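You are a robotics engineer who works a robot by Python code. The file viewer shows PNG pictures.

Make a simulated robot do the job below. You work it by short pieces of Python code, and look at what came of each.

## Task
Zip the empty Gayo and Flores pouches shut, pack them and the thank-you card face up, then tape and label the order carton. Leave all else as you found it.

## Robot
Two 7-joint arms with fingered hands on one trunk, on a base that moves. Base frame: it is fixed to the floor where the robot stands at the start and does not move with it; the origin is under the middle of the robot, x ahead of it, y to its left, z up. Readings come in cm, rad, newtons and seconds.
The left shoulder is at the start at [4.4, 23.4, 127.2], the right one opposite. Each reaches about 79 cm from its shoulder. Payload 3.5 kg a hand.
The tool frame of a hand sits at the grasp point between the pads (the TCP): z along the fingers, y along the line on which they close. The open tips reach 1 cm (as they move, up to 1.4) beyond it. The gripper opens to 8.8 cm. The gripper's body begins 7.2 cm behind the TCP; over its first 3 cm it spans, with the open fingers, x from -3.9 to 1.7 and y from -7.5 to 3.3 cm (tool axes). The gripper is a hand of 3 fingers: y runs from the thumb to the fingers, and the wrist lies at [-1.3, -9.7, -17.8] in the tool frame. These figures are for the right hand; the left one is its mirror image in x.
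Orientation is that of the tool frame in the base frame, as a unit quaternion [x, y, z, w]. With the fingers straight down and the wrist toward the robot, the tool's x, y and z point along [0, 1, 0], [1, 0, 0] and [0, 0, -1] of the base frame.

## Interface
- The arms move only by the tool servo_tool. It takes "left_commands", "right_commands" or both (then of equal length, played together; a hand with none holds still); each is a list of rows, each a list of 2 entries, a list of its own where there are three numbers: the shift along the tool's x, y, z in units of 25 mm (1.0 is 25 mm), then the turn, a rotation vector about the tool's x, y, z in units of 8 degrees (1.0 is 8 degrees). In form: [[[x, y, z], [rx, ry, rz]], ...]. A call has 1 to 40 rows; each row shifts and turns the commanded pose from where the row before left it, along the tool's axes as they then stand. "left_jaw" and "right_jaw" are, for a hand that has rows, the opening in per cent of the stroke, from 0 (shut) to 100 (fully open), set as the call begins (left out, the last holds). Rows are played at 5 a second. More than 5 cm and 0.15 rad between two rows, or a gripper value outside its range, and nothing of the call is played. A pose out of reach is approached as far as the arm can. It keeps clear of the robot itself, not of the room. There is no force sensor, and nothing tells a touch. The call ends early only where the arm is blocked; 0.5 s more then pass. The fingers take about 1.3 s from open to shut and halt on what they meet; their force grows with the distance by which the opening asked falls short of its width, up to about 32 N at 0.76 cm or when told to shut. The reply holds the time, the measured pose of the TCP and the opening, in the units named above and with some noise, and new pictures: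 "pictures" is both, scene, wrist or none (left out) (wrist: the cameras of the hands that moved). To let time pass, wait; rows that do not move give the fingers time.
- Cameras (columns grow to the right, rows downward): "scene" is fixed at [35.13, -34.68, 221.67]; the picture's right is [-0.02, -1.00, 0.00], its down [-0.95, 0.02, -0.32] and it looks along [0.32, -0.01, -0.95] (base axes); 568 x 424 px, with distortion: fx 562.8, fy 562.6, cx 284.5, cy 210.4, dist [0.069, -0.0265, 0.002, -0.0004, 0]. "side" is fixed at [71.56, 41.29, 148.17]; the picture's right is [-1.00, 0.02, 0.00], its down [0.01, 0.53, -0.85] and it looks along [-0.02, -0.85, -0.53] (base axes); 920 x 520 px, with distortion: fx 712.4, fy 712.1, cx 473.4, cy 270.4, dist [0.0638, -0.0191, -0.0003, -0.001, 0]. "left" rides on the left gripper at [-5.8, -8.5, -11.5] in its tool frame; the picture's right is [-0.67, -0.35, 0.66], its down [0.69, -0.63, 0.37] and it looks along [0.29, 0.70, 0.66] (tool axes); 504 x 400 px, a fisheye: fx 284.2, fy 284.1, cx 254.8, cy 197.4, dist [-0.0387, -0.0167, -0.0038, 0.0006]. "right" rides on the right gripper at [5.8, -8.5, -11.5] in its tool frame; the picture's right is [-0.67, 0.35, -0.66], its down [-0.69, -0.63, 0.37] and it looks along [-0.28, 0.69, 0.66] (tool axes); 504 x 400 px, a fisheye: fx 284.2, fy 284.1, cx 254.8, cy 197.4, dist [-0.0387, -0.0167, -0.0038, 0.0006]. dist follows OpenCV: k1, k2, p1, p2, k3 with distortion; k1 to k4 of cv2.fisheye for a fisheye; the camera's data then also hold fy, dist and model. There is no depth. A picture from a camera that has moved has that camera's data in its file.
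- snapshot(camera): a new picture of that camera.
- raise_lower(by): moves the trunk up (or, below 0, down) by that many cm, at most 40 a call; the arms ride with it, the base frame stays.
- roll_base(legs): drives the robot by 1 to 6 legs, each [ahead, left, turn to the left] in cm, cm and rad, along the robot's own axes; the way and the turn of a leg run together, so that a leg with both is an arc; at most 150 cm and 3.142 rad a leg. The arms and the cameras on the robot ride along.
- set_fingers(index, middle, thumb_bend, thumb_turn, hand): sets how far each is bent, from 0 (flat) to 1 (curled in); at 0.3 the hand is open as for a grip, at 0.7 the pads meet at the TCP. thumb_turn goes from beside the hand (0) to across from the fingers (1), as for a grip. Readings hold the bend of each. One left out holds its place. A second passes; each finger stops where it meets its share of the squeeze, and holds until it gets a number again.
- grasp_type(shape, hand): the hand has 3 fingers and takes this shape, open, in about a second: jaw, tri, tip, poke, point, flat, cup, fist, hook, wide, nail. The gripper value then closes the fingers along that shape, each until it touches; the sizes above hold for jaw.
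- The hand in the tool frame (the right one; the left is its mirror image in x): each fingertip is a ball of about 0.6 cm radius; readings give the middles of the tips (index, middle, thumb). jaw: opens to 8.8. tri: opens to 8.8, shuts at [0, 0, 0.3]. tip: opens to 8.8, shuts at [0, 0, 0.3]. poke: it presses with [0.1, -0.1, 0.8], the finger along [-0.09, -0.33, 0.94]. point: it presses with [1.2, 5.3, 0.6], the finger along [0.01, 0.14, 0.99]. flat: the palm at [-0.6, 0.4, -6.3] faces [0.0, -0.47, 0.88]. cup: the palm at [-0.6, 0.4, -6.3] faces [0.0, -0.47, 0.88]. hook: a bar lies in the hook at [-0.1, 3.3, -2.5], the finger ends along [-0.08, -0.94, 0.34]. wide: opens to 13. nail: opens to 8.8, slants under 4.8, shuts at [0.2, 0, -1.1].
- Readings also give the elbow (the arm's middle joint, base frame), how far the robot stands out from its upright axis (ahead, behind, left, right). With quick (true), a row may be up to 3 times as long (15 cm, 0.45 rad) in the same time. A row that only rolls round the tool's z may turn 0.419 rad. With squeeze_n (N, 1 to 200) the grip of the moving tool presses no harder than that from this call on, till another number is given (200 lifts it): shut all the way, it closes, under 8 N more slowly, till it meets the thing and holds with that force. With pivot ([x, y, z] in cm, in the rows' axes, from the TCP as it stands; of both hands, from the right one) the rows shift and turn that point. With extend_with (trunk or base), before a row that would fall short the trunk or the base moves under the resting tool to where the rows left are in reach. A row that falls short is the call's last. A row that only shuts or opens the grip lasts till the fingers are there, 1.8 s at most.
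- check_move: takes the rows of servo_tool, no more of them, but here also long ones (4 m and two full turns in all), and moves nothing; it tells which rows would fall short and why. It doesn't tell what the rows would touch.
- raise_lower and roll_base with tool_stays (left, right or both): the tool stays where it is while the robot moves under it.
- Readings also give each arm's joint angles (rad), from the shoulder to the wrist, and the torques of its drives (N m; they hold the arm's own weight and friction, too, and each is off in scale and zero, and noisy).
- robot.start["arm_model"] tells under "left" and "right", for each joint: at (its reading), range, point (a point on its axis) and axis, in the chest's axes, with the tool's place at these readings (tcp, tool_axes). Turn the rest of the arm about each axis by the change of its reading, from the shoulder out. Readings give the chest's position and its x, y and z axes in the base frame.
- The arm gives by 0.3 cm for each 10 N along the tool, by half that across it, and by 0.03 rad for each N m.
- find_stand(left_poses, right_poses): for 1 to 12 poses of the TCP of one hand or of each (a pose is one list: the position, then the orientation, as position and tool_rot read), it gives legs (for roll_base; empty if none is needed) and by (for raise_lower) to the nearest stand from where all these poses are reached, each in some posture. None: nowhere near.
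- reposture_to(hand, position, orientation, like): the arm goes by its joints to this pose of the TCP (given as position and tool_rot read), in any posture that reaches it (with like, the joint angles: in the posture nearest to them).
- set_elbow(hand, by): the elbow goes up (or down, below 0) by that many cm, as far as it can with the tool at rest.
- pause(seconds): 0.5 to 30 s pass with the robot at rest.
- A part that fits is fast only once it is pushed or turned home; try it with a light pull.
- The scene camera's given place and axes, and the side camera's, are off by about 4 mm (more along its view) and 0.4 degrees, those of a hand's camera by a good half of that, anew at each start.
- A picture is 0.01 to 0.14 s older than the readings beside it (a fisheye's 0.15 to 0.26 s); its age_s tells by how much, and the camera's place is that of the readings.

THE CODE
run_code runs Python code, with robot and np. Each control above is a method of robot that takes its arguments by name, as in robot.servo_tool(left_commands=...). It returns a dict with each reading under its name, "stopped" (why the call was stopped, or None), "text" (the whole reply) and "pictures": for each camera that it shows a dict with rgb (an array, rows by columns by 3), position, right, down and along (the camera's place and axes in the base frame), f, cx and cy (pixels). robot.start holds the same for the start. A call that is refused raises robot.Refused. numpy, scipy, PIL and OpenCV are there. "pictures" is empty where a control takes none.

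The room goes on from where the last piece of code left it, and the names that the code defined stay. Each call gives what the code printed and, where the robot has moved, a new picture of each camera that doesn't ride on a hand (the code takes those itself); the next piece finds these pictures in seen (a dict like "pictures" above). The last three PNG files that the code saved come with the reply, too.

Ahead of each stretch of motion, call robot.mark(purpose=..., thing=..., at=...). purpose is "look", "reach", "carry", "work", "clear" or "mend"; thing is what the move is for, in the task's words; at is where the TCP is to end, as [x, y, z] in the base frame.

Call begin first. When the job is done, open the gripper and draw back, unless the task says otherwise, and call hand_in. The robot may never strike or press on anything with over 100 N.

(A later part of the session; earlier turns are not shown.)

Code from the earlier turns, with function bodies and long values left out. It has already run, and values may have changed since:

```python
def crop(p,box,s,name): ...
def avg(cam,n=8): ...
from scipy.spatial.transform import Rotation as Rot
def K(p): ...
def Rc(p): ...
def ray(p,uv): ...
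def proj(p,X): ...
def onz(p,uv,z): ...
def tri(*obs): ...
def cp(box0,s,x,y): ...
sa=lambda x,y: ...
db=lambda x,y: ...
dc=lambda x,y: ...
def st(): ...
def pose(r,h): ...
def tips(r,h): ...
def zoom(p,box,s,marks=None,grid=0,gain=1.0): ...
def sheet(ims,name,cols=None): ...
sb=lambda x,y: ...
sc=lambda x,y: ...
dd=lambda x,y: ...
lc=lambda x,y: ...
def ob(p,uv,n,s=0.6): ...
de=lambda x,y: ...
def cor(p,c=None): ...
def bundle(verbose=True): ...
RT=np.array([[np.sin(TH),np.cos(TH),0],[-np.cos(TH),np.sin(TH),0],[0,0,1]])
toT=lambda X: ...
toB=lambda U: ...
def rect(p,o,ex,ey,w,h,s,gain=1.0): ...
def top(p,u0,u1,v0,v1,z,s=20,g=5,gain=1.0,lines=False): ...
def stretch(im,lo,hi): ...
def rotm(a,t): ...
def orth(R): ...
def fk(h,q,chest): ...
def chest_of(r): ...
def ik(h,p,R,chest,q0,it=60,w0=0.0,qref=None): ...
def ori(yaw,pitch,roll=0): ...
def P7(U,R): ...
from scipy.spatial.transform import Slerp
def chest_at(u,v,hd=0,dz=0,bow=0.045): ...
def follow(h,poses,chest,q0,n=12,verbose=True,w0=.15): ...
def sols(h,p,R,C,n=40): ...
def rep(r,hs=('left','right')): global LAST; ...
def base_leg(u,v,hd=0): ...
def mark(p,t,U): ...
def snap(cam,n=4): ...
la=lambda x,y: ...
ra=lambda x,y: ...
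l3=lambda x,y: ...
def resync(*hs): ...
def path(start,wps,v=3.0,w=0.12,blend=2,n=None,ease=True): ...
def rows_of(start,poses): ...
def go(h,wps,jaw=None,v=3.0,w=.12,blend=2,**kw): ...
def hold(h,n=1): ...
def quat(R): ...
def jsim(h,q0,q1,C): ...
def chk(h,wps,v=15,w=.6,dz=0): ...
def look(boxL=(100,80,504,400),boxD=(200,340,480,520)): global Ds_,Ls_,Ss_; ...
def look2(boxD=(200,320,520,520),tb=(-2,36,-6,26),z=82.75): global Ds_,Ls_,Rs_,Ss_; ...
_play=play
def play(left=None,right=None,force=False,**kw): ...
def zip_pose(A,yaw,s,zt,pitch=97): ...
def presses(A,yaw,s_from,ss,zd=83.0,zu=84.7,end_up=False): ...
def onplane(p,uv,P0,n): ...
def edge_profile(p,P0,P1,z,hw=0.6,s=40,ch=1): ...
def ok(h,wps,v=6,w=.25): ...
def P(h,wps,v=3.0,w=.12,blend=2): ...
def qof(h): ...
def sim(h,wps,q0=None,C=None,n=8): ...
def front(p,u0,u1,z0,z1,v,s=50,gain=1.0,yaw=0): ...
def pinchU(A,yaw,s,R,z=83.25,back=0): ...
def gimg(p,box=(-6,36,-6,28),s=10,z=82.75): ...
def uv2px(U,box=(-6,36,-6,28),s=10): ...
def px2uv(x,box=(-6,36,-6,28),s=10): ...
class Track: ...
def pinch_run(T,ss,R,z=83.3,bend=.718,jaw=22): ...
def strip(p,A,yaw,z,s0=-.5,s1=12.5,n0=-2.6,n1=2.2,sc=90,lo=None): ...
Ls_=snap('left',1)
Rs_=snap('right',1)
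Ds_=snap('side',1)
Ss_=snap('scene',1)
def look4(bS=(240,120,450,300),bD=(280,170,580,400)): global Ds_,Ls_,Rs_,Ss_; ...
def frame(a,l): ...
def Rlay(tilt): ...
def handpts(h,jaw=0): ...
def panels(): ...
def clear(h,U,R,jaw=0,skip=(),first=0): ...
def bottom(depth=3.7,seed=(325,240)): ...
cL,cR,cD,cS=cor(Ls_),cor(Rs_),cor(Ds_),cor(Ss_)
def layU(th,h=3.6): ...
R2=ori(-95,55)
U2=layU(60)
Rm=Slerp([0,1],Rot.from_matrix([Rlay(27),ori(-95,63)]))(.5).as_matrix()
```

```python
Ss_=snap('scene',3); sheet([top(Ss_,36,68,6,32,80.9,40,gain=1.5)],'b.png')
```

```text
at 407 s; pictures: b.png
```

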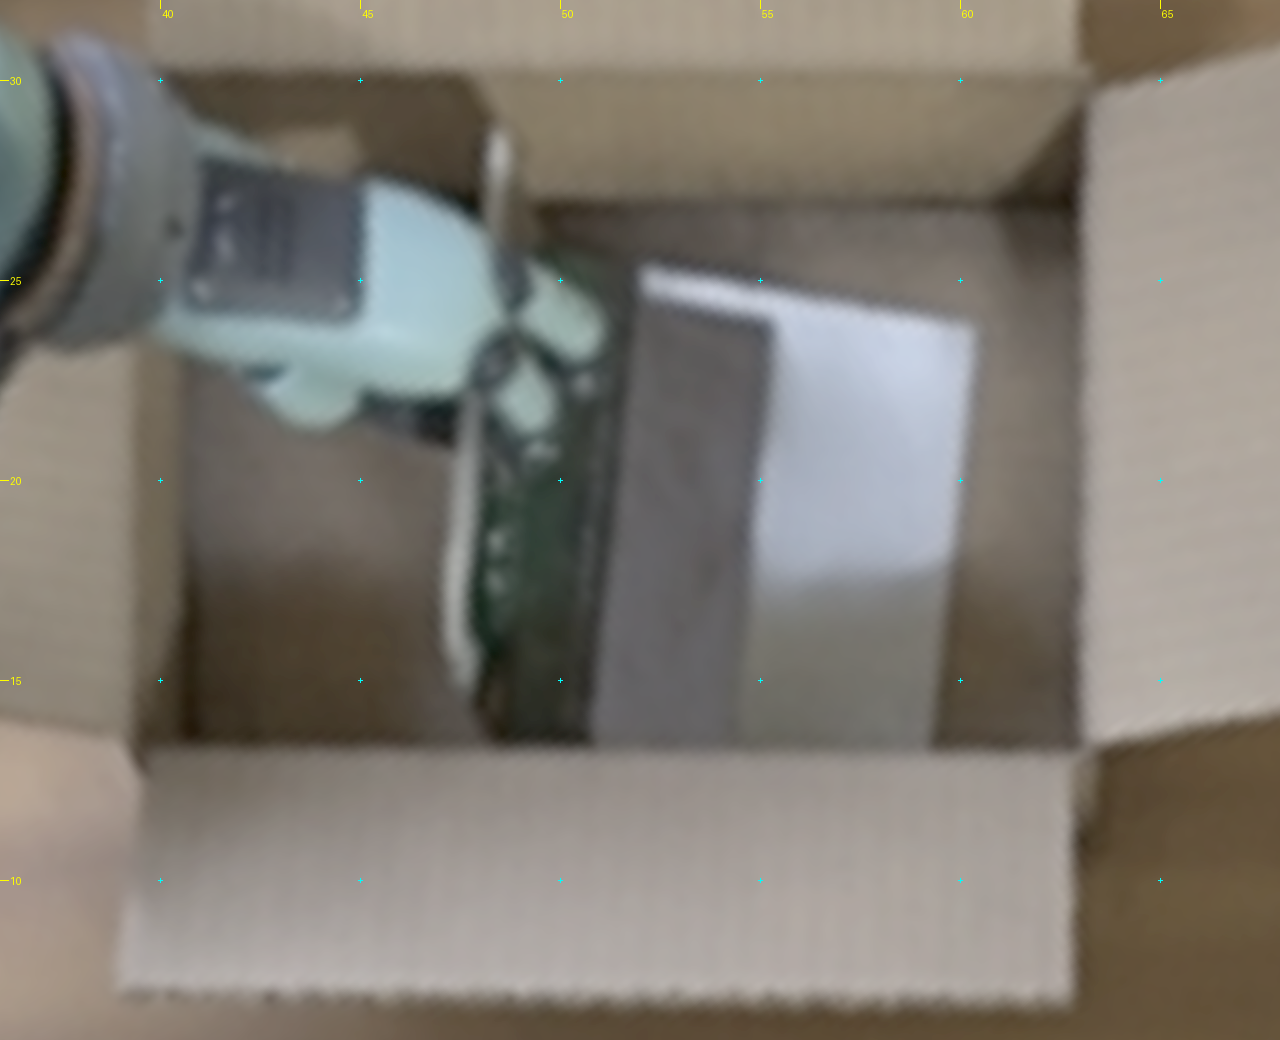

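```python
r=go('left',[([50.0,19.5,85.9],ori(-88,76))],v=.9,w=.06,blend=1,quiet=True)
Sx=snap('scene',1)
mark('clear','Gayo pouch',[43,19,97])
print(clear('left',[47.3,19.4,86.2],ori(-88,80),30),clear('left',[45.5,19.4,90],ori(-88,78),30))
r=play(left=hold('left',2)+P('left',[([47.5,19.4,86.3],ori(-88,80))],v=1.2,blend=1),lj=30,quiet=True)
Sy=snap('scene',1); Ly=snap('left',1)
sheet([top(Sx,36,68,6,32,80.9,25,gain=1.5),top(Sy,36,68,6,32,80.9,25,gain=1.5),zoom(Ly,(0,0,504,400),1.7,None,50,1.3),zoom(snap('right',1),(0,0,504,400),1.7,None,50,1.3)],'b.png',2)
```

```text
{'wL': (1.8, 10), 'fL': (1.8, 10), 'table': (4.9, 2)} {'wL': (2.0, 9), 'fL': (2.0, 9), 'wB': (6.3, 1)}
at 411 s; pictures: scene, side, b.png
```

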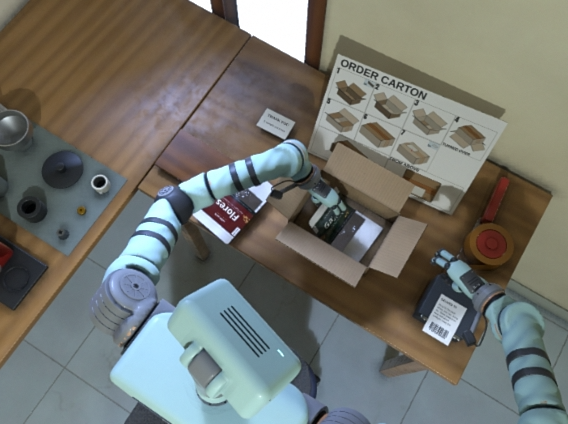

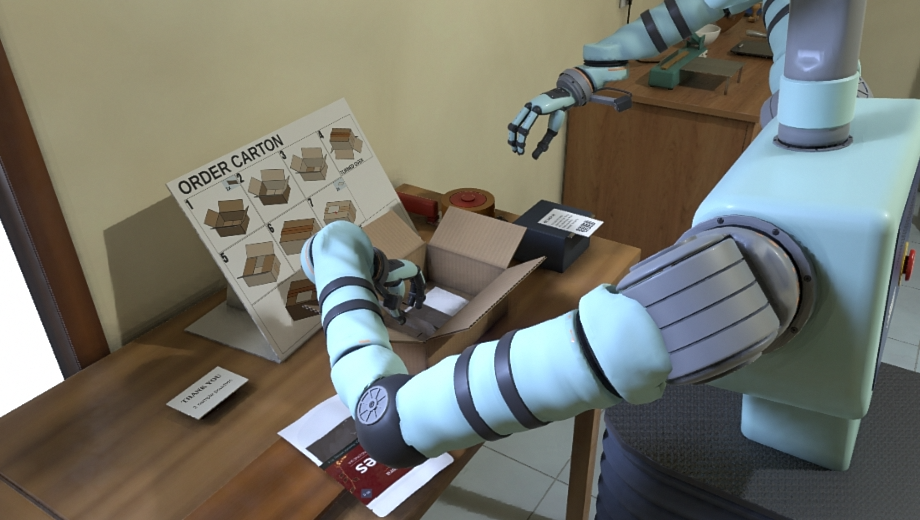

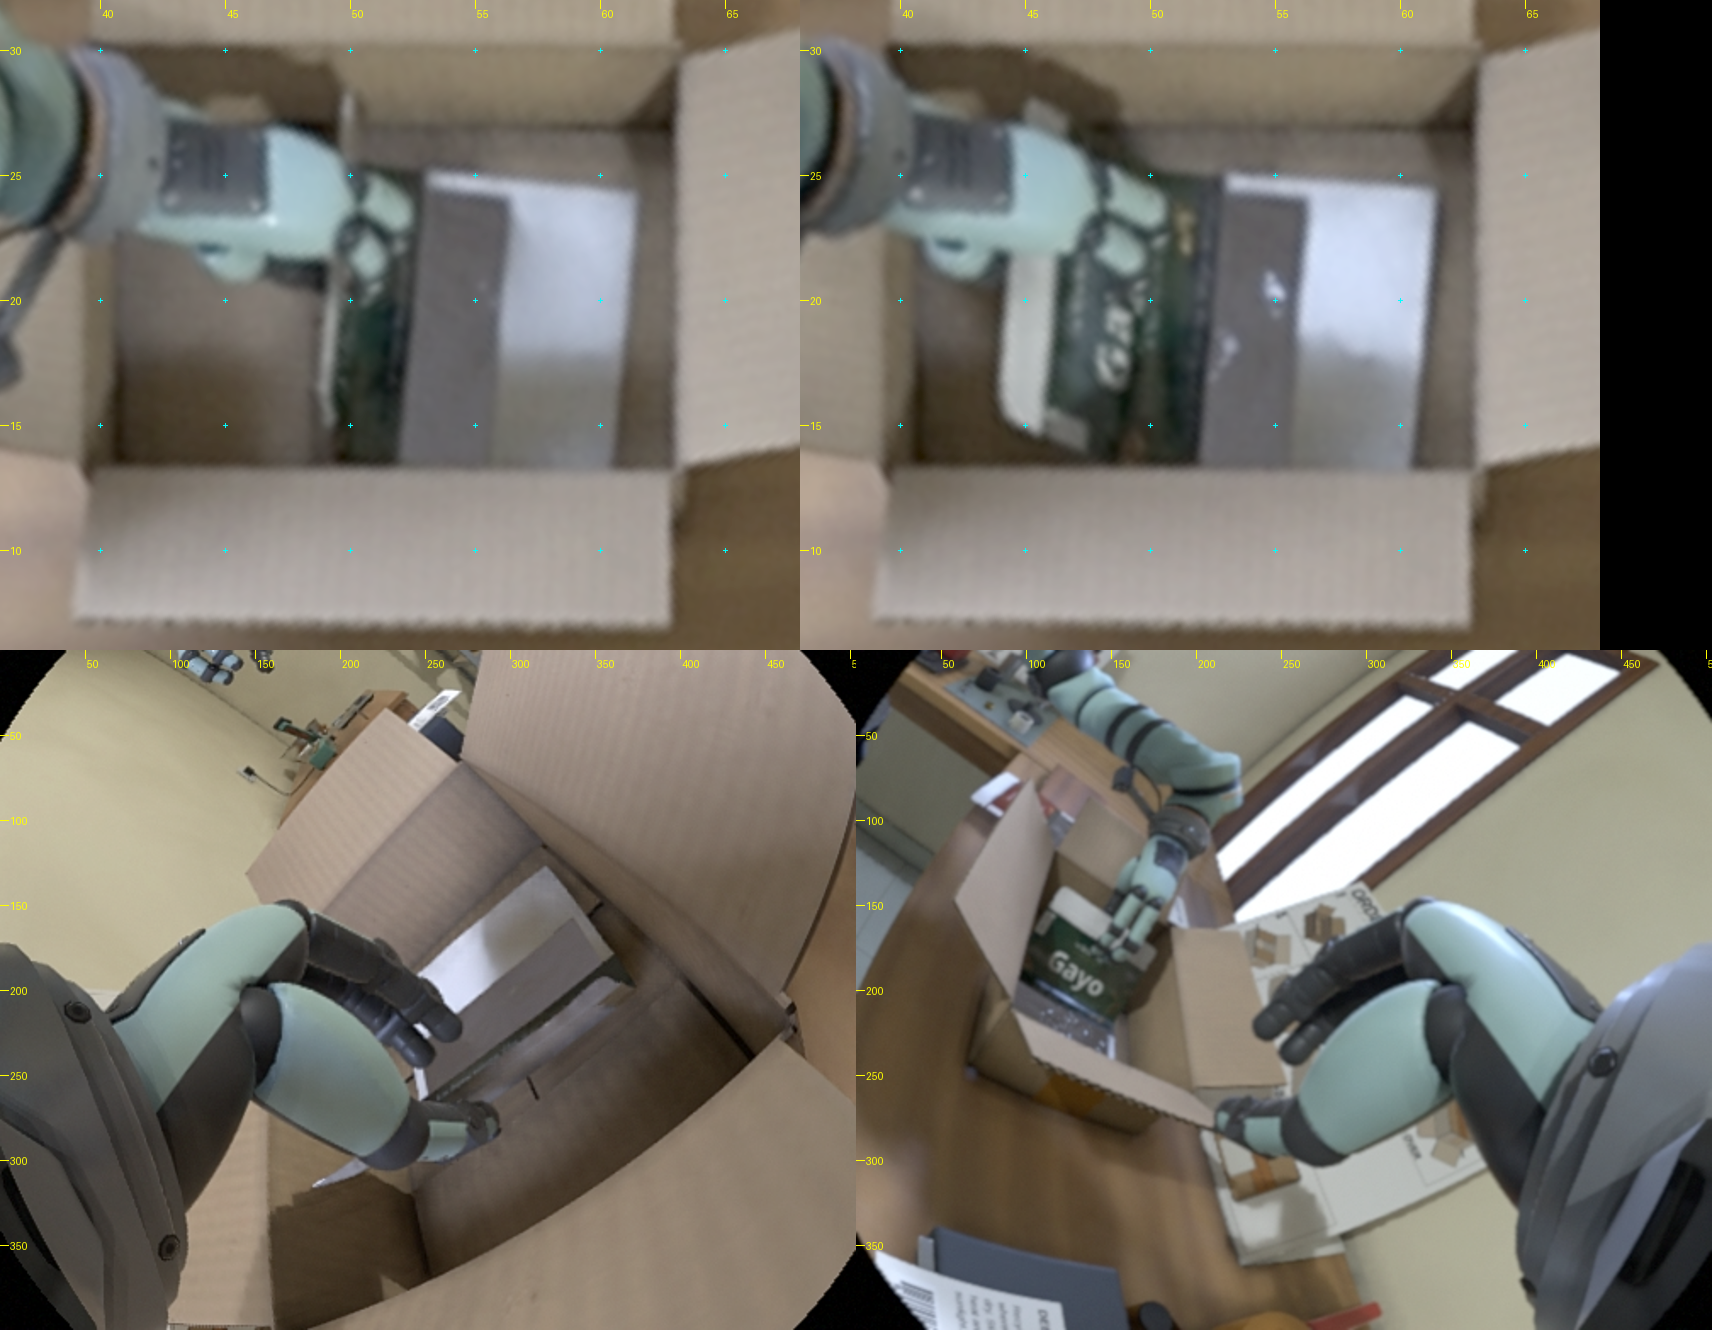

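```python
r=go('left',[([45.6,19.4,90],ori(-88,78)),([43,18.5,96],ori(-80,78)),([37,14,100],ori(-60,75))],v=2,w=.12)
Ss_=snap('scene',3);Ds_=snap('side',1);Ls_=snap('left',1);Rs_=snap('right',1)
sheet([top(Ss_,36,68,6,32,80.9,25,gain=1.5),top(Ss_,8,36,-4,22,82.6,25),zoom(Ls_,(0,0,504,400),1.6,None,50,1.3),zoom(Rs_,(0,0,504,400),1.6,None,50,1.3)],'b.png',2)
```

```text
t 414.5 stopped: None
  left tcp [37.15 14.28 99.86] z [ 0.23  0.13 -0.97] y [0.84 0.48 0.26] w 2.55 bend [0.58, 0.58, 0.58, 1.0] 
     q [ 0.78  1.01 -0.4   2.08  1.76 -1.26  0.25] elb [  5. -10. 104.]
   off left [ 0.15  0.28 -0.14] [-0.01 -0.21 -0.23]
at 415 s; pictures: scene, side, b.png
```

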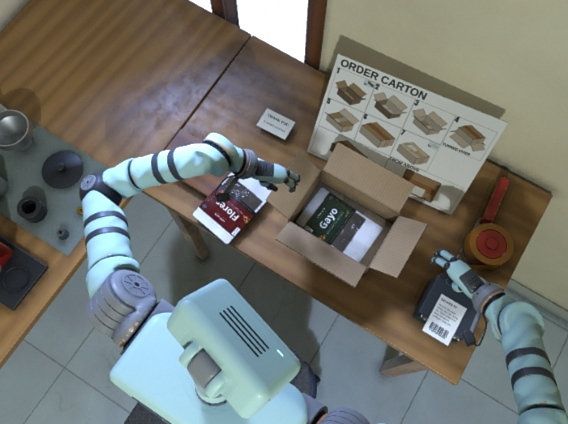

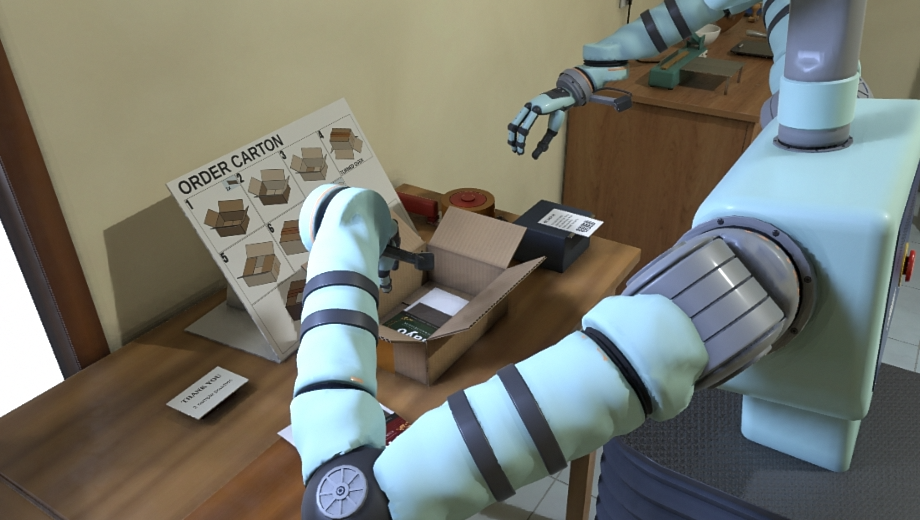

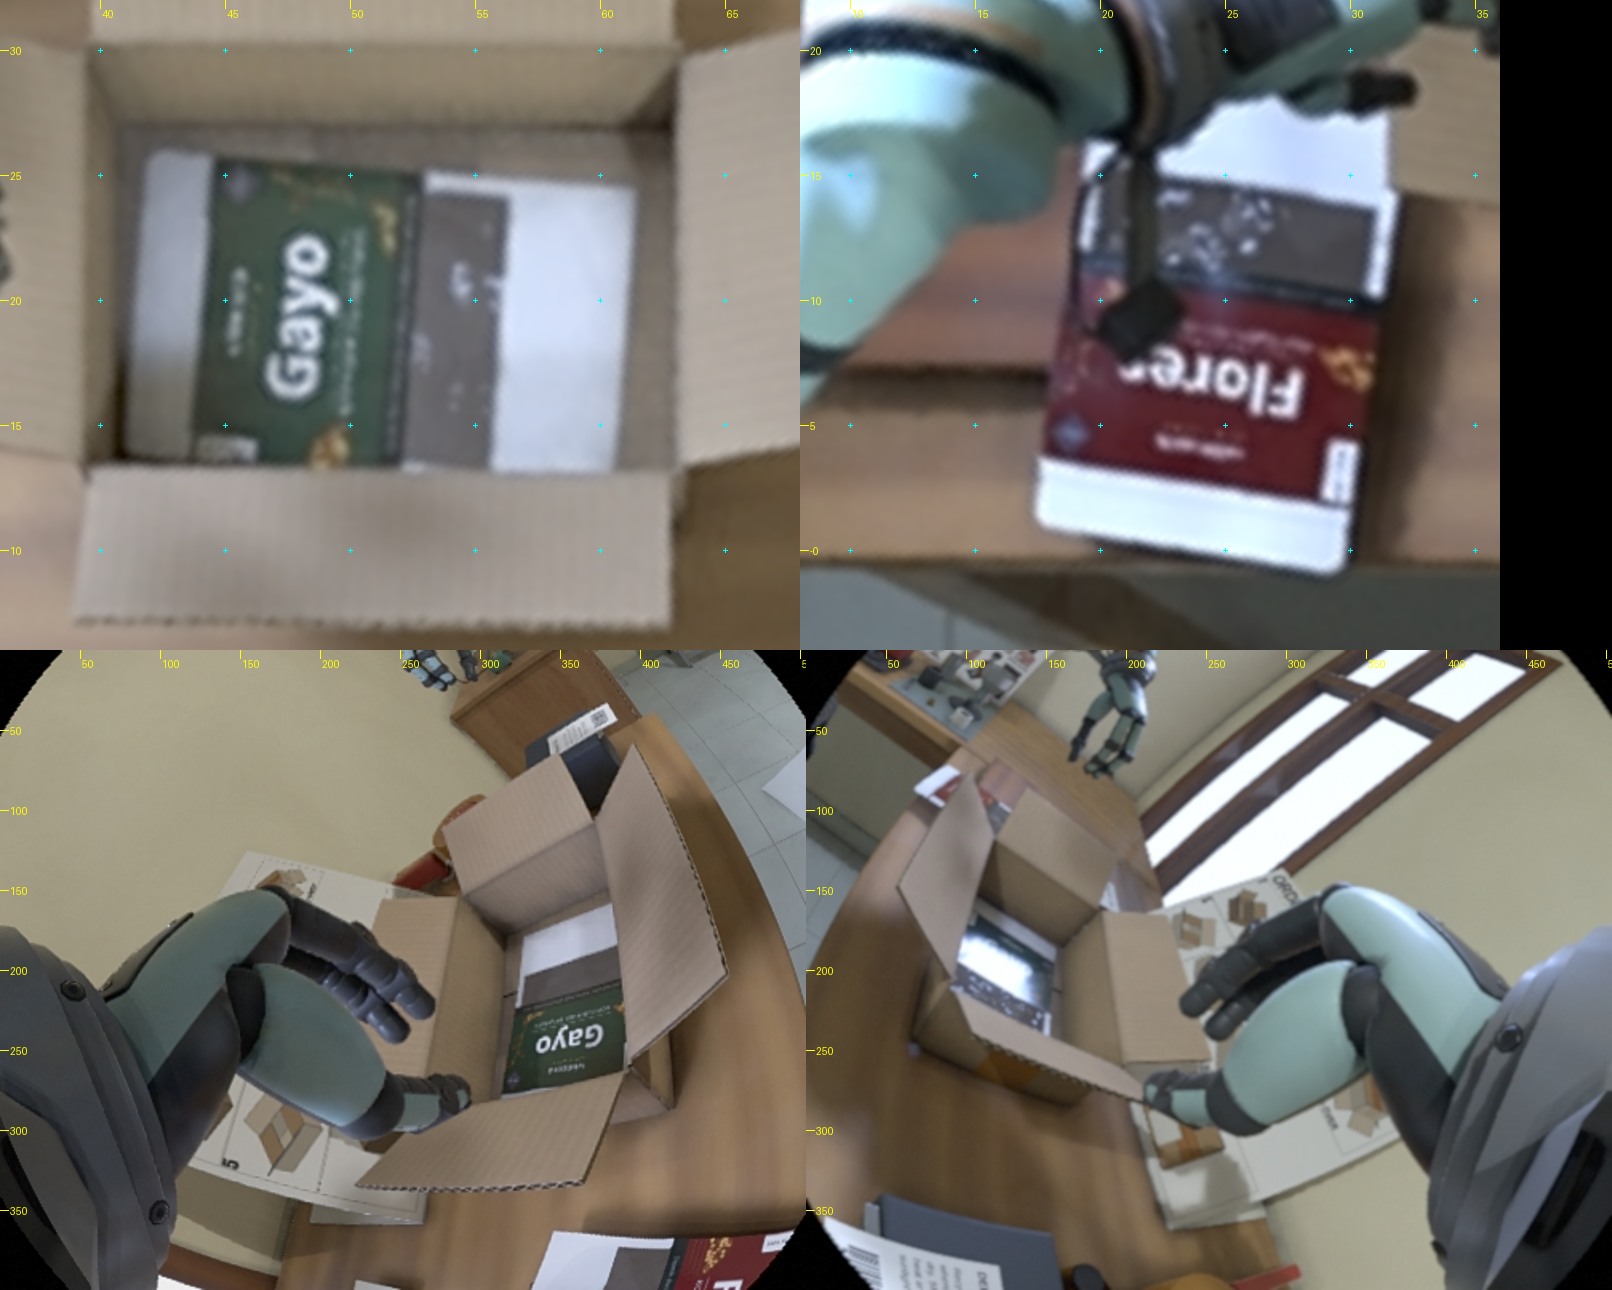

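```python
for yw,pt in ((-9,18),(-4,20),(0,20),(3,20)):
  Rg=ori(yw,pt)
  for mid in ([([27,2,94],ori(-20,55))],[([27,2,94],ori(-35,45))],[([27,4,94],ori(5,65))]):
    w=mid+[([23.2,-3.5,86],ori(yw,25)),([23.1,-3.0,83.2],Rg),([24.05,3.5,83.25],Rg),([24.5,4.5,88],ori(yw,28)),([25,8.5,95],ori(-12,48)),([27,13,106],ori(-35,75)),([42,18,111],ori(-75,85)),([57.5,19.2,106],ori(-92,85))]
    a=ok('left',w); print(yw,pt,a[0],a[1],a[2][:120])
```

```text
-9 18 False [4, 7, 8, 10, 11, 13, 16, 19, 22] left hand would fall short: row 3, 4, 5, 6, 7, 14 (row 3: joint 4 at its end (1 is at the shoulder); short by 2.7 cm and
-9 18 False [3, 6, 7, 9, 10, 12, 15, 18, 21] left hand would fall short: row 13, 14, 15, 16, 17, 18, 19 (row 13: joint 4, 5 at its end (1 is at the shoulder); short 
-9 18 False [5, 8, 9, 11, 12, 14, 17, 20, 23] left hand would fall short: row 3, 4, 5, 6, 7, 8, 9, 10, 11, 12, 13, 15 (row 3: joint 4 at its end (1 is at the shoulder
-4 20 False [4, 7, 8, 10, 11, 13, 16, 19, 22] left hand would fall short: row 3, 4, 5, 6, 7, 8, 14 (row 3: joint 4 at its end (1 is at the shoulder); short by 2.7 cm 
-4 20 False [3, 6, 7, 9, 10, 12, 15, 18, 21] left hand would fall short: row 13 (row 13: joint 4 at its end (1 is at the shoulder); short by 3.9 cm and 0.192 rad; an
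-4 20 False [5, 8, 9, 11, 12, 14, 17, 20, 23] left hand would fall short: row 3, 4, 5, 6, 7, 8, 9, 10, 11, 12, 13, 14, 15 (row 3: joint 4 at its end (1 is at the shou
0 20 False [4, 7, 8, 10, 11, 13, 16, 19, 22] left hand would fall short: row 3, 4, 5, 6, 7, 8, 14 (row 3: joint 4 at its end (1 is at the shoulder); short by 2.7 cm 
0 20 False [3, 6, 7, 9, 10, 12, 15, 18, 21] left hand would fall short: row 13, 14, 15, 16, 17, 18, 19 (row 13: joint 4, 5 at its end (1 is at the shoulder); short 
0 20 False [5, 8, 9, 11, 12, 14, 17, 20, 23] left hand would fall short: row 3, 4, 5, 6, 7, 8, 9, 10, 11, 12, 13, 14, 15 (row 3: joint 4 at its end (1 is at the shou
3 20 False [4, 7, 8, 10, 11, 13, 16, 19, 22] left hand would fall short: row 3, 4, 5, 6, 7, 8, 9, 14 (row 3: joint 4 at its end (1 is at the shoulder); short by 2.7 
3 20 False [3, 6, 7, 9, 10, 12, 15, 18, 21] left hand would fall short: row 13 (row 13: joint 4 at its end (1 is at the shoulder); short by 3.9 cm and 0.192 rad; an
3 20 False [5, 8, 9, 11, 12, 14, 17, 20, 23] left hand would fall short: row 3, 4, 5, 6, 7, 8, 9, 10, 11, 12, 13, 14, 15 (row 3: joint 4 at its end (1 is at the shou
at 415 s; pictures: scene, side
```

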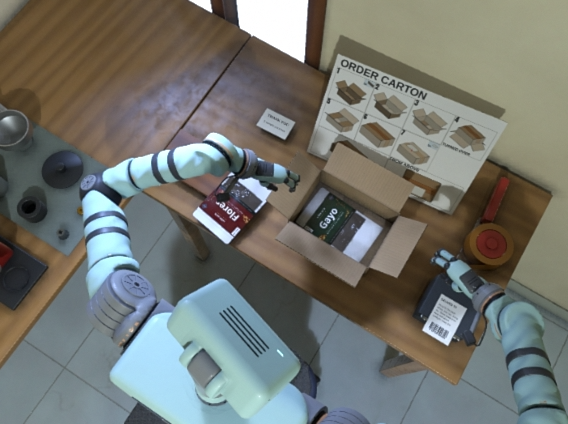

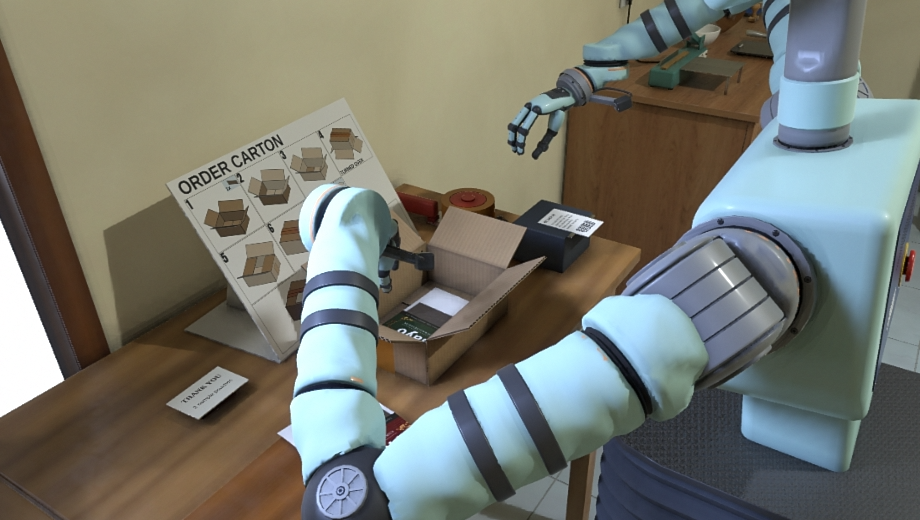

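```python
for yw,pt in ((-9,18),(-5,18)):
  Rg=ori(yw,pt)
  for car in ([([24,11,95],ori(-15,45)),([24,17.5,104],ori(-35,72))],[([24,11,95],ori(-25,42)),([24,18,104],ori(-50,65))],[([23,12,95],ori(-10,45)),([22,19,104],ori(-20,75))]):
    w=[([27,2,94],ori(-35,45)),([23.2,-3.5,86],ori(yw,25)),([23.1,-3.0,83.2],Rg),([24.05,3.5,83.25],Rg),([24.5,5,88],ori(yw,28))]+car+[([42,19,111],ori(-75,85)),([57.5,19.2,106],ori(-92,85))]
    a=ok('left',w); print(yw,pt,a[0],a[1],a[2][:120])
_=sim('left',w)
```

```text
-9 18 True [3, 6, 7, 9, 10, 12, 15, 19, 22] every row is in reach
-9 18 True [3, 6, 7, 9, 10, 12, 15, 19, 22] every row is in reach
-9 18 True [3, 6, 7, 9, 10, 12, 15, 19, 22] every row is in reach
-5 18 True [3, 6, 7, 9, 10, 12, 15, 19, 22] every row is in reach
-5 18 True [3, 6, 7, 9, 10, 12, 15, 19, 22] every row is in reach
-5 18 True [3, 6, 7, 9, 10, 12, 15, 19, 22] every row is in reach
[27  2 94] [-0.46  0.89  0.1   2.47  1.37 -0.31 -0.39] err 0.0/0.0 step 0.22 min6 0.31 elb [  3. -39.  99.] wr [ 15. -13. 100.]
[23. -4. 86.] [-0.64  0.74 -0.38  2.2   0.73  0.86 -0.85] err 0.0/0.0 step 0.20 min6 0.02 elb [  8. -46.  98.] wr [ 20. -24.  85.]
[23. -3. 83.] [-0.46  0.81 -0.58  2.    0.61  1.22 -0.93] err 0.0/0.0 step 0.05 min6 0.91 elb [  6. -41.  96.] wr [ 20. -23.  79.]
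[24.  4. 83.] [-0.25  0.81 -0.63  1.95  0.8   1.15 -1.01] err 0.0/0.0 step 0.03 min6 1.15 elb [  6. -36.  94.] wr [ 21. -16.  80.]
[24.  5. 88.] [-0.27  0.93 -0.54  2.24  1.33  0.93 -1.32] err 0.0/0.0 step 0.08 min6 0.93 elb [  3. -35.  97.] wr [ 21. -15.  88.]
[23 12 95] [ 0.23  1.5  -0.67  2.42  2.28  0.99 -1.54] err 0.0/0.0 step 0.14 min6 0.89 elb [ -3. -23. 111.] wr [ 18.  -7. 101.]
[ 22  19 104] [ 2.9   1.77 -2.54  2.48  2.83  0.75 -2.03] err 47.1/47.1 step 0.73 min6 0.53 elb [  0. -22. 130.] wr [ 23.  -4. 126.]
[ 42  19 111] [ 1.71  1.08 -1.2   1.62  2.41 -1.22 -0.1 ] err 0.0/45.8 step 0.90 min6 0.01 elb [ 10.  -2. 123.] wr [ 31.  17. 128.]
[ 58.  19. 106.] [ 1.51  0.44 -0.78  1.25  2.13 -1.59 -0.1 ] err 0.0/0.0 step 0.09 min6 1.27 elb [ 25.   4. 113.] wr [ 46.  21. 123.]
at 415 s; pictures: scene, side
```

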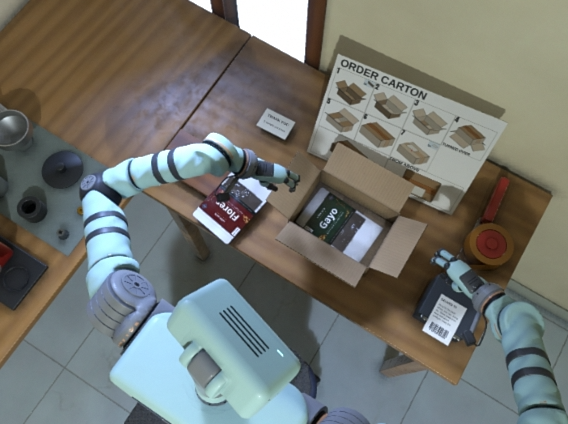

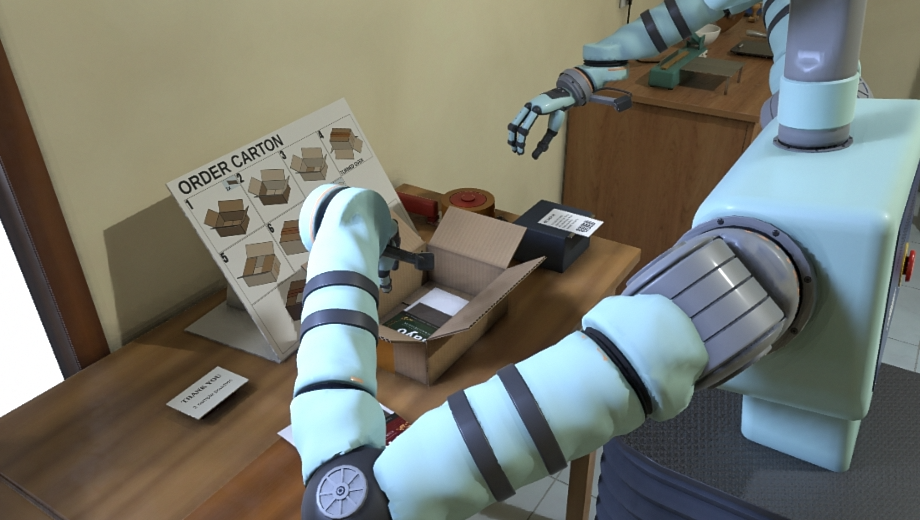

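```python
Rg=ori(-8,18)
mark('reach','Flores pouch',[24.05,3.5,83.25])
r=go('left',[([27,2,94],ori(-35,45)),([23.2,-3.5,86],ori(-8,25)),([23.1,-2.8,83.25],Rg,1.5),([24.0,3.45,83.25],Rg,1.8)],v=2.6,w=.12,jaw=30)
cars=[[([24,11,95],ori(-15,45)),([24,17.5,104],ori(-35,72))],[([24,11,95],ori(-25,42)),([24,18,104],ori(-50,65))],[([23,12,95],ori(-10,45)),([22,19,104],ori(-20,75))]]
for car in cars:
    w=[([24.5,5,88],ori(-8,28))]+car+[([40,19,111.5],ori(-75,85)),([57.5,19.2,107],ori(-98,85))]
    ps=P('left',w,v=2.6,w=.12); print(len(ps),_play(left=ps,check=True).split('\n')[0][:150])
look2(tb=(8,36,-6,24),boxD=(160,340,500,520))
```

```text
t 419.0 stopped: None
  left tcp [24.31  3.43 83.11] z [ 0.14  0.94 -0.31] y [0.04 0.31 0.95] w 2.55 bend [0.58, 0.58, 0.58, 1.0] 
     q [-0.39  0.57 -0.34  1.93  0.48  0.83 -0.57] elb [ 11. -41.  91.]
   off left [ 0.31 -0.02 -0.14] [-0.2  -0.28 -0.27]
27 every row is in reach
27 every row is in reach
28 every row is in reach
at 419 s; pictures: scene, side, a.png
```

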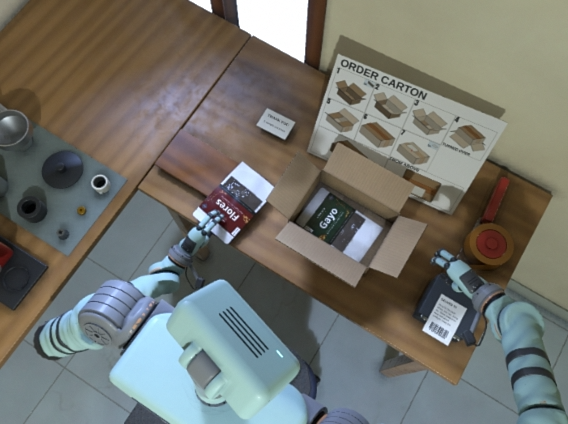

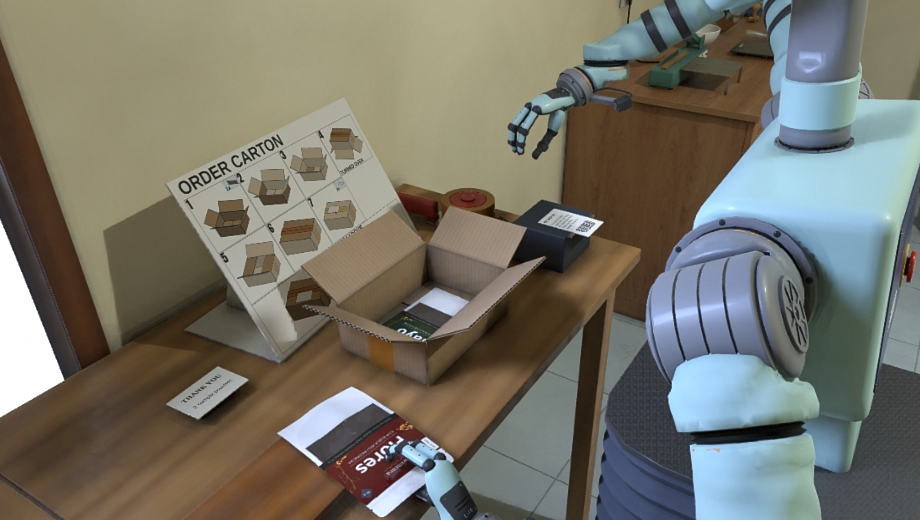

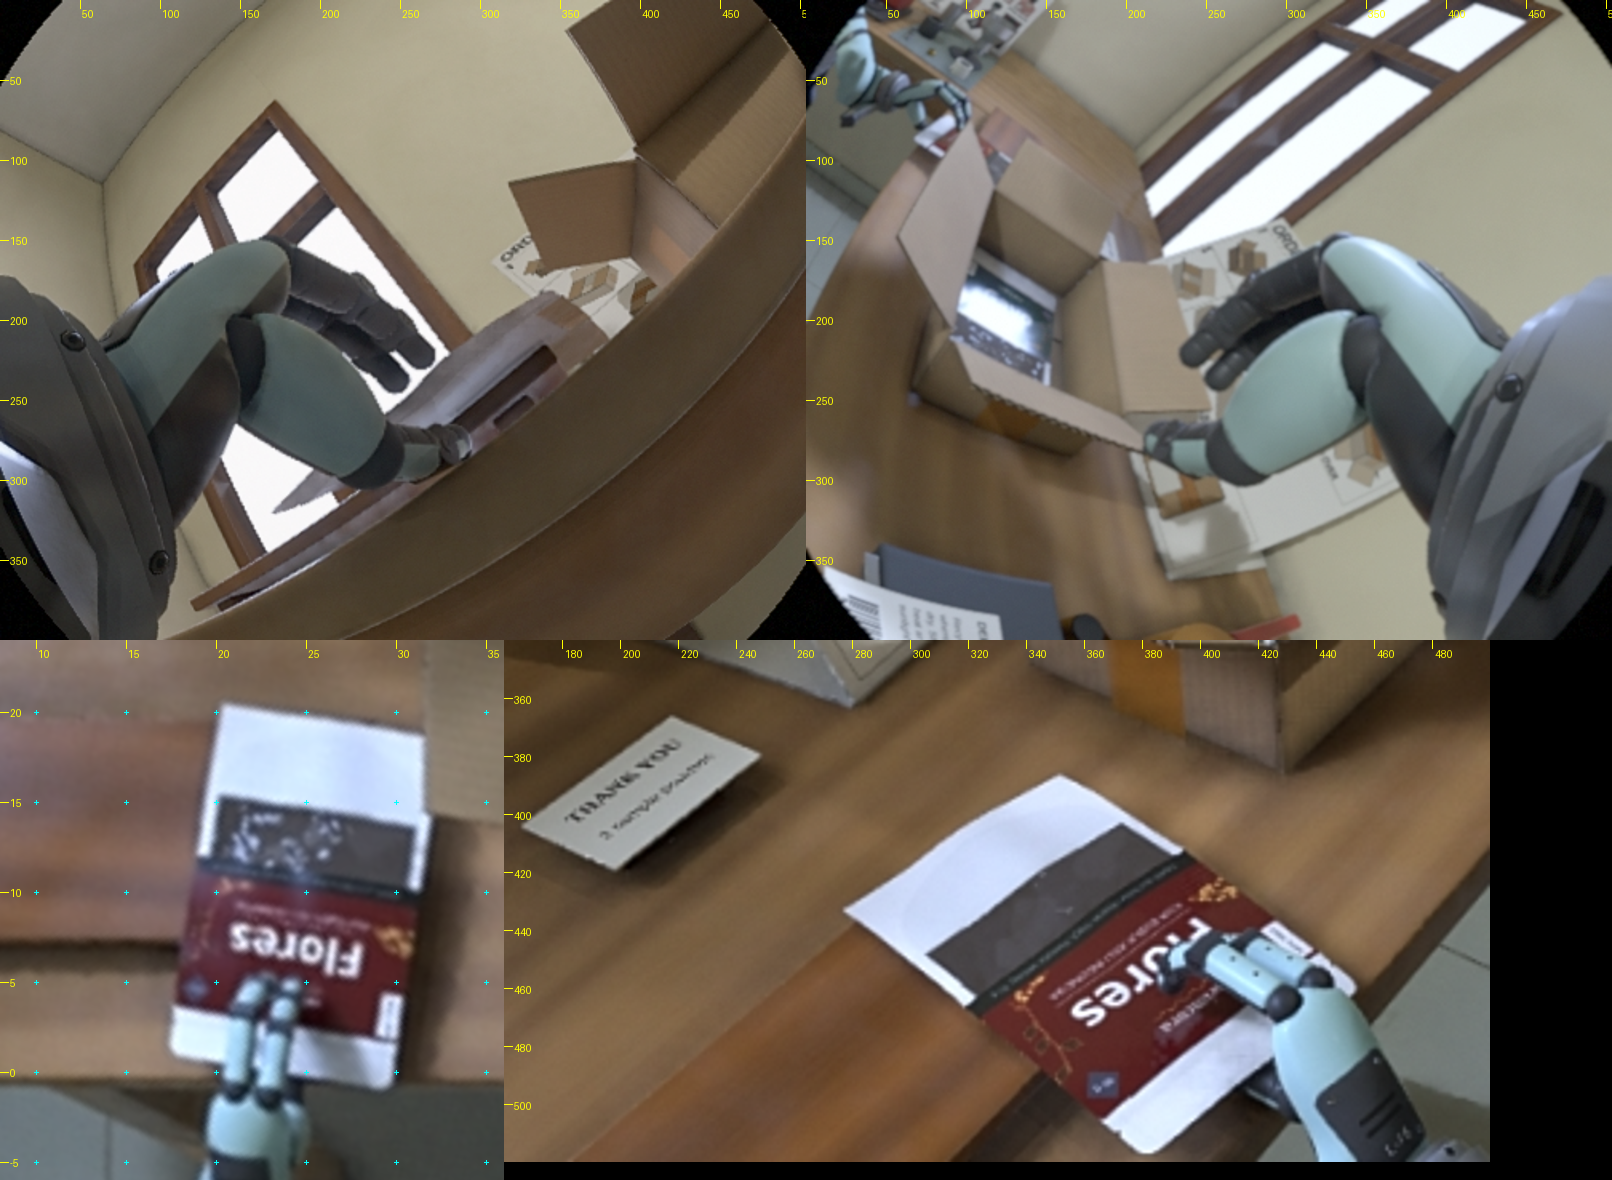

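```python
w=[([24.3,5,88],ori(-8,28)),([23.5,11,95],ori(-20,44)),([23.5,18,104],ori(-42,68)),([28,19.5,110],ori(-58,80)),([42,19.2,112],ori(-82,85)),([57.5,19.2,110.5],ori(-98,85)),([58,19.2,106],ori(-98,85))]
ps=P('left',w,v=2.8,w=.12); t=_play(left=ps,check=True).split('\n')[0]; print(len(ps),t[:150]); assert 'every row' in t
r=play(left=hold('left',1),lj=14,squeeze_n=11,quiet=True)
r=robot.set_fingers(hand='left',index=.712,middle=.705,thumb_bend=.71); LAST=r; print(r['left_bend'])
mark('carry','Flores pouch',[49.6,19.2,86.5])
r=play(left=ps,force=True)
try:
    (BF,BB),px,p=bottom(); print(BF,BB,np.linalg.norm(BF-BB),px)
except Exception as e: print('no measure',e)
look4(bD=(330,100,580,330))
```

```text
27 every row is in reach
[0.71, 0.69, 0.7, 1.0]
t 427.7 stopped: None
  left tcp [ 58.04  19.44 105.79] z [ 0.09 -0.02 -1.  ] y [ 0.99 -0.13  0.09] w 0.0 bend [0.71, 0.69, 0.7, 1.0] 
     q [ 1.48  0.34 -0.64  1.17  2.13 -1.77 -0.14] elb [ 28.   4. 111.]
   off left [ 0.04  0.24 -0.21] [-0.26 -0.31  0.45]
[60.17 11.11 91.45] [61.21 22.87 89.74] 11.92936366650142 [array([406.97, 214.75]), array([329.5 , 297.87])]
at 428 s; pictures: scene, side, a.png
```

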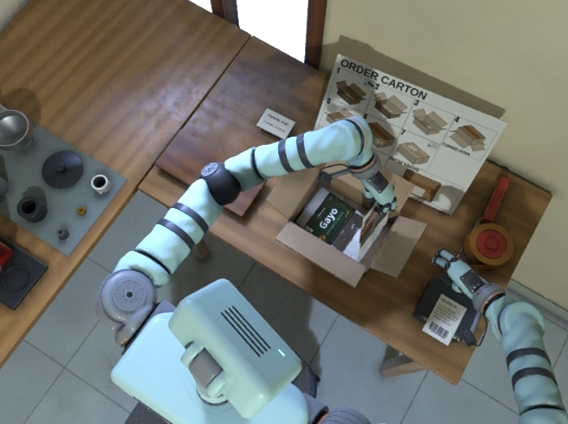

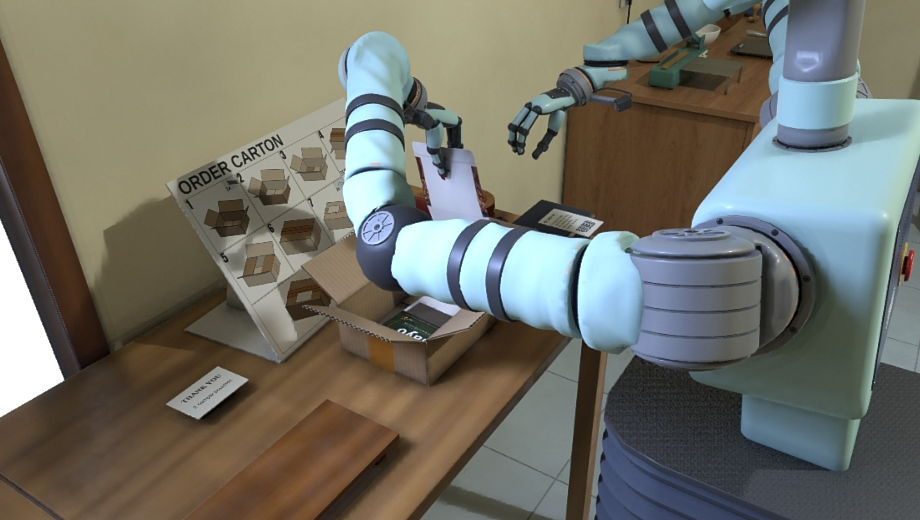

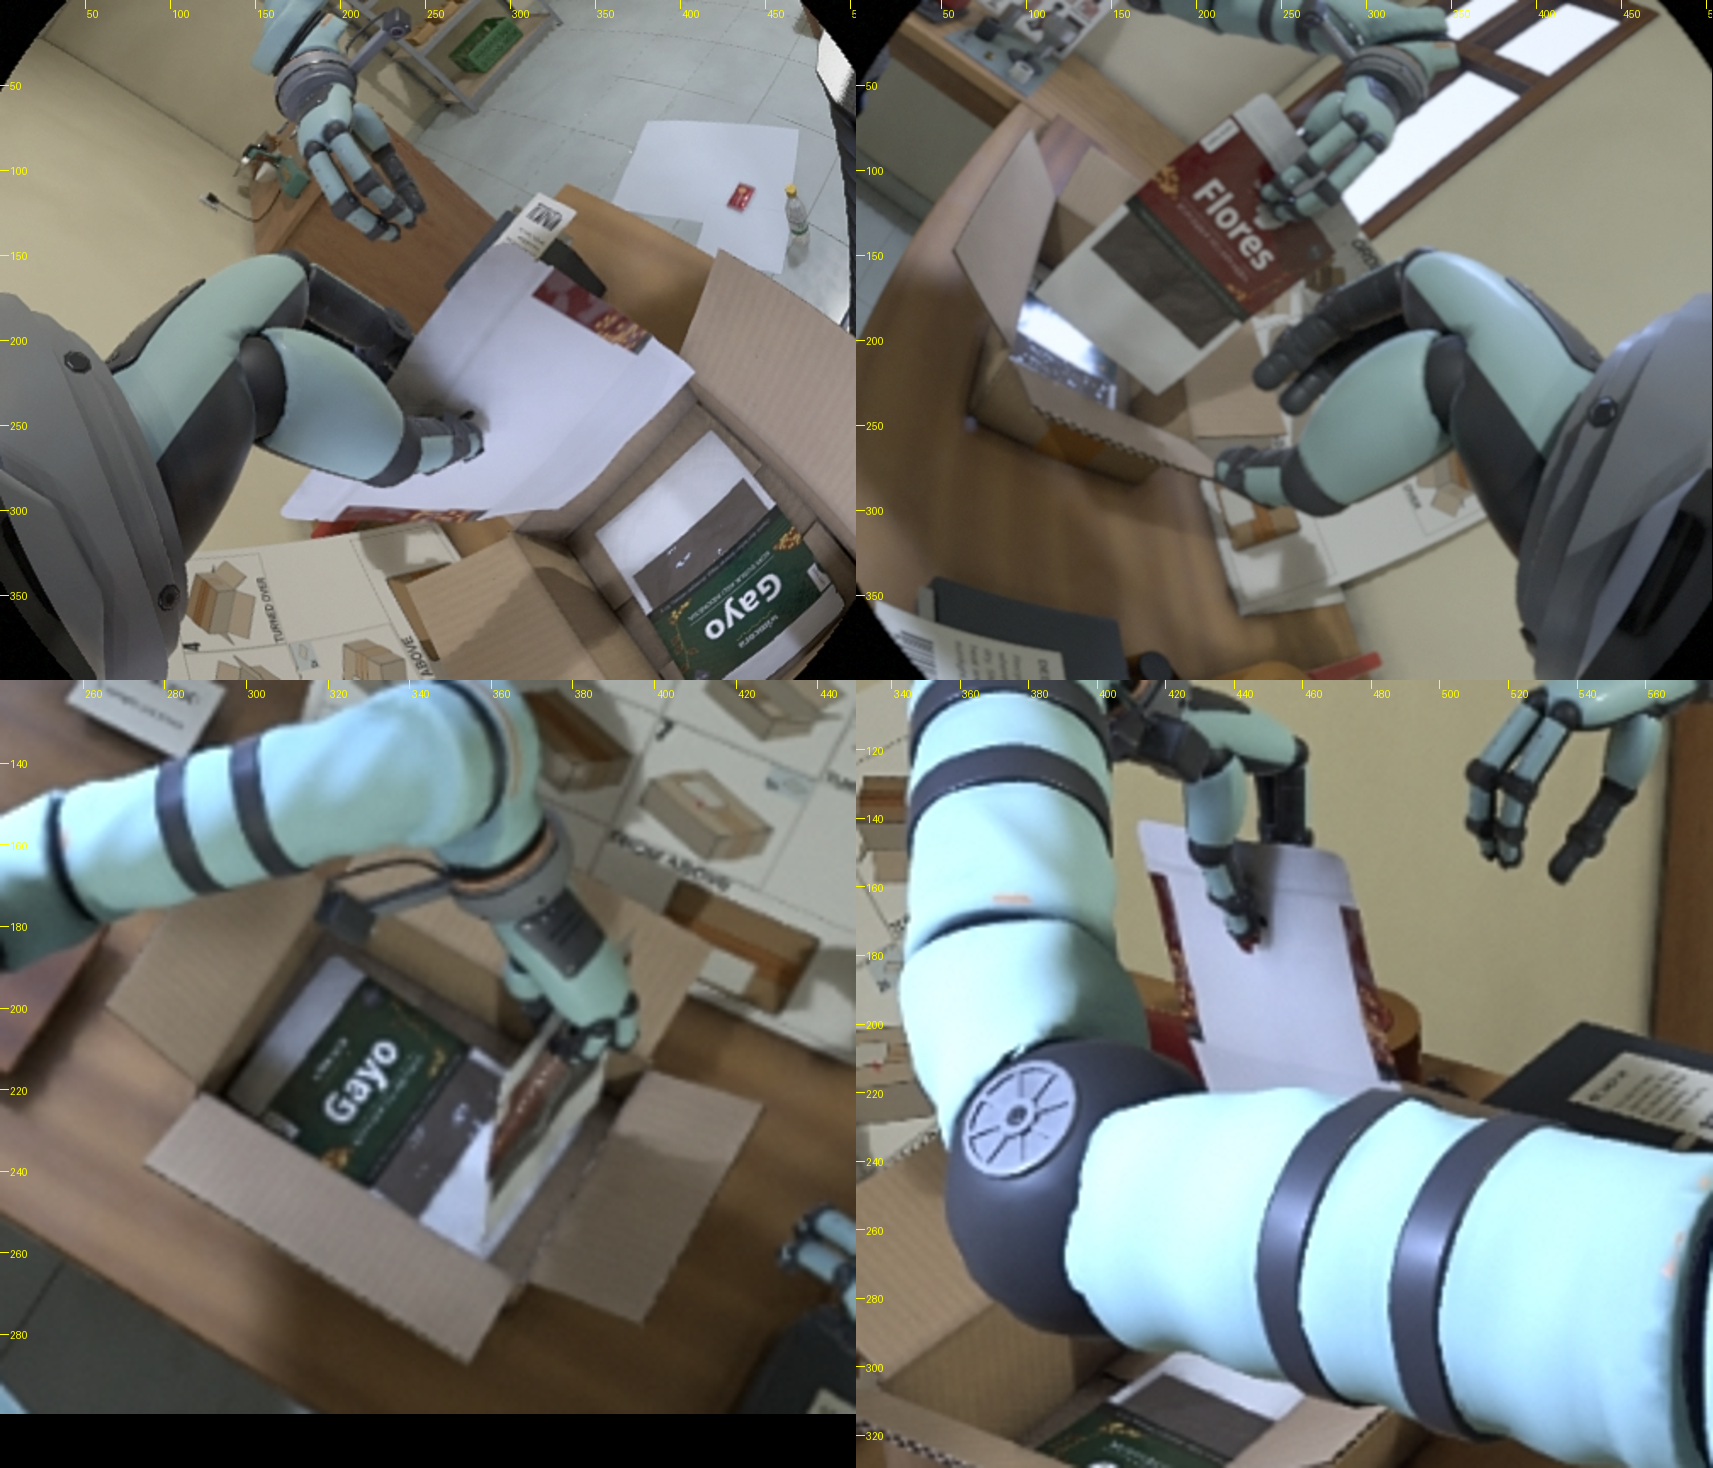

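```python
(BF,BB),px,p=bottom(); T=toT(pose(LAST,'left')[0]); print(BF,BB); assert 10.5<np.linalg.norm(BF-BB)<13.5
F0=RT@frame((BF+BB)/2-T,BB-BF); Rel=F0.T@pose(LAST,'left')[1]
R1=Rlay(8); Rend=ori(-91,75)
mix=lambda A,B,t:Slerp([0,1],Rot.from_matrix([A,B]))(t).as_matrix()
r=go('left',[([58.2,19.2,105],R1),([58.4,19.2,101.5],R1)],v=1.8,w=.12,blend=1,quiet=True)
(BF,BB),px,p=bottom(); c=(BF+BB)/2; print(BF,BB); assert 10.5<np.linalg.norm(BF-BB)<13.5
du=np.clip(61.4-c[0],-2,2); dv=np.clip(19.2-c[1],-1.5,1.5); print(du,dv)
w=[([58.4+du,19.2+dv,97],R1),([56.8,19.2+dv*.6,95.6],mix(Rlay(18),ori(-91,70),.25)),([52.6,19.2+dv*.3,92.8],mix(Rlay(28),ori(-91,63),.6)),([50.3,19.2,89.6],ori(-91,68)),([50,19.2,86.6],Rend)]
print([clear('left',*x) for x in w])
r=go('left',w,v=1.5,w=.08)
Ss_=snap('scene',2);Ls_=snap('left',1);Rs_=snap('right',1)
sheet([top(Ss_,36,68,6,32,81.1,25,gain=1.5),zoom(Ls_,(0,0,504,400),1.6,None,50,1.3),zoom(Rs_,(0,0,504,400),1.6,None,50,1.3)],'b.png',2)
```

```text
[59.82 10.71 91.64] [61.08 22.45 89.63]
[60.65 12.89 86.09] [60.7  24.82 85.78]
0.7244123104529692 0.342572889451656
[{'fR': (8.1, 0), 'wR': (8.3, 0), 'wB': (10.2, 1)}, {'wR': (8.3, 0), 'fR': (8.3, 0), 'wB': (9.3, 1)}, {'fL': (6.3, 17), 'wB': (7.6, 1), 'fB': (7.6, 1)}, {'fL': (3.7, 17), 'wL': (5.7, 10), 'wB': (6.4, 1)}, {'fL': (2.9, 17), 'wL': (4.6, 10), 'table': (5.5, 2)}]
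t 436.0 stopped: None
  left tcp [50.25 19.46 86.38] z [ 0.26 -0.01 -0.97] y [ 0.97 -0.01  0.26] w 0.0 bend [0.71, 0.69, 0.7, 1.0] 
     q [ 0.93  0.41 -0.55  1.32  1.91 -1.46 -0.55] elb [20. -3. 97.]
   off left [ 0.25  0.26 -0.22] [-0.43 -0.15  0.29]
at 436 s; pictures: scene, side, b.png
```

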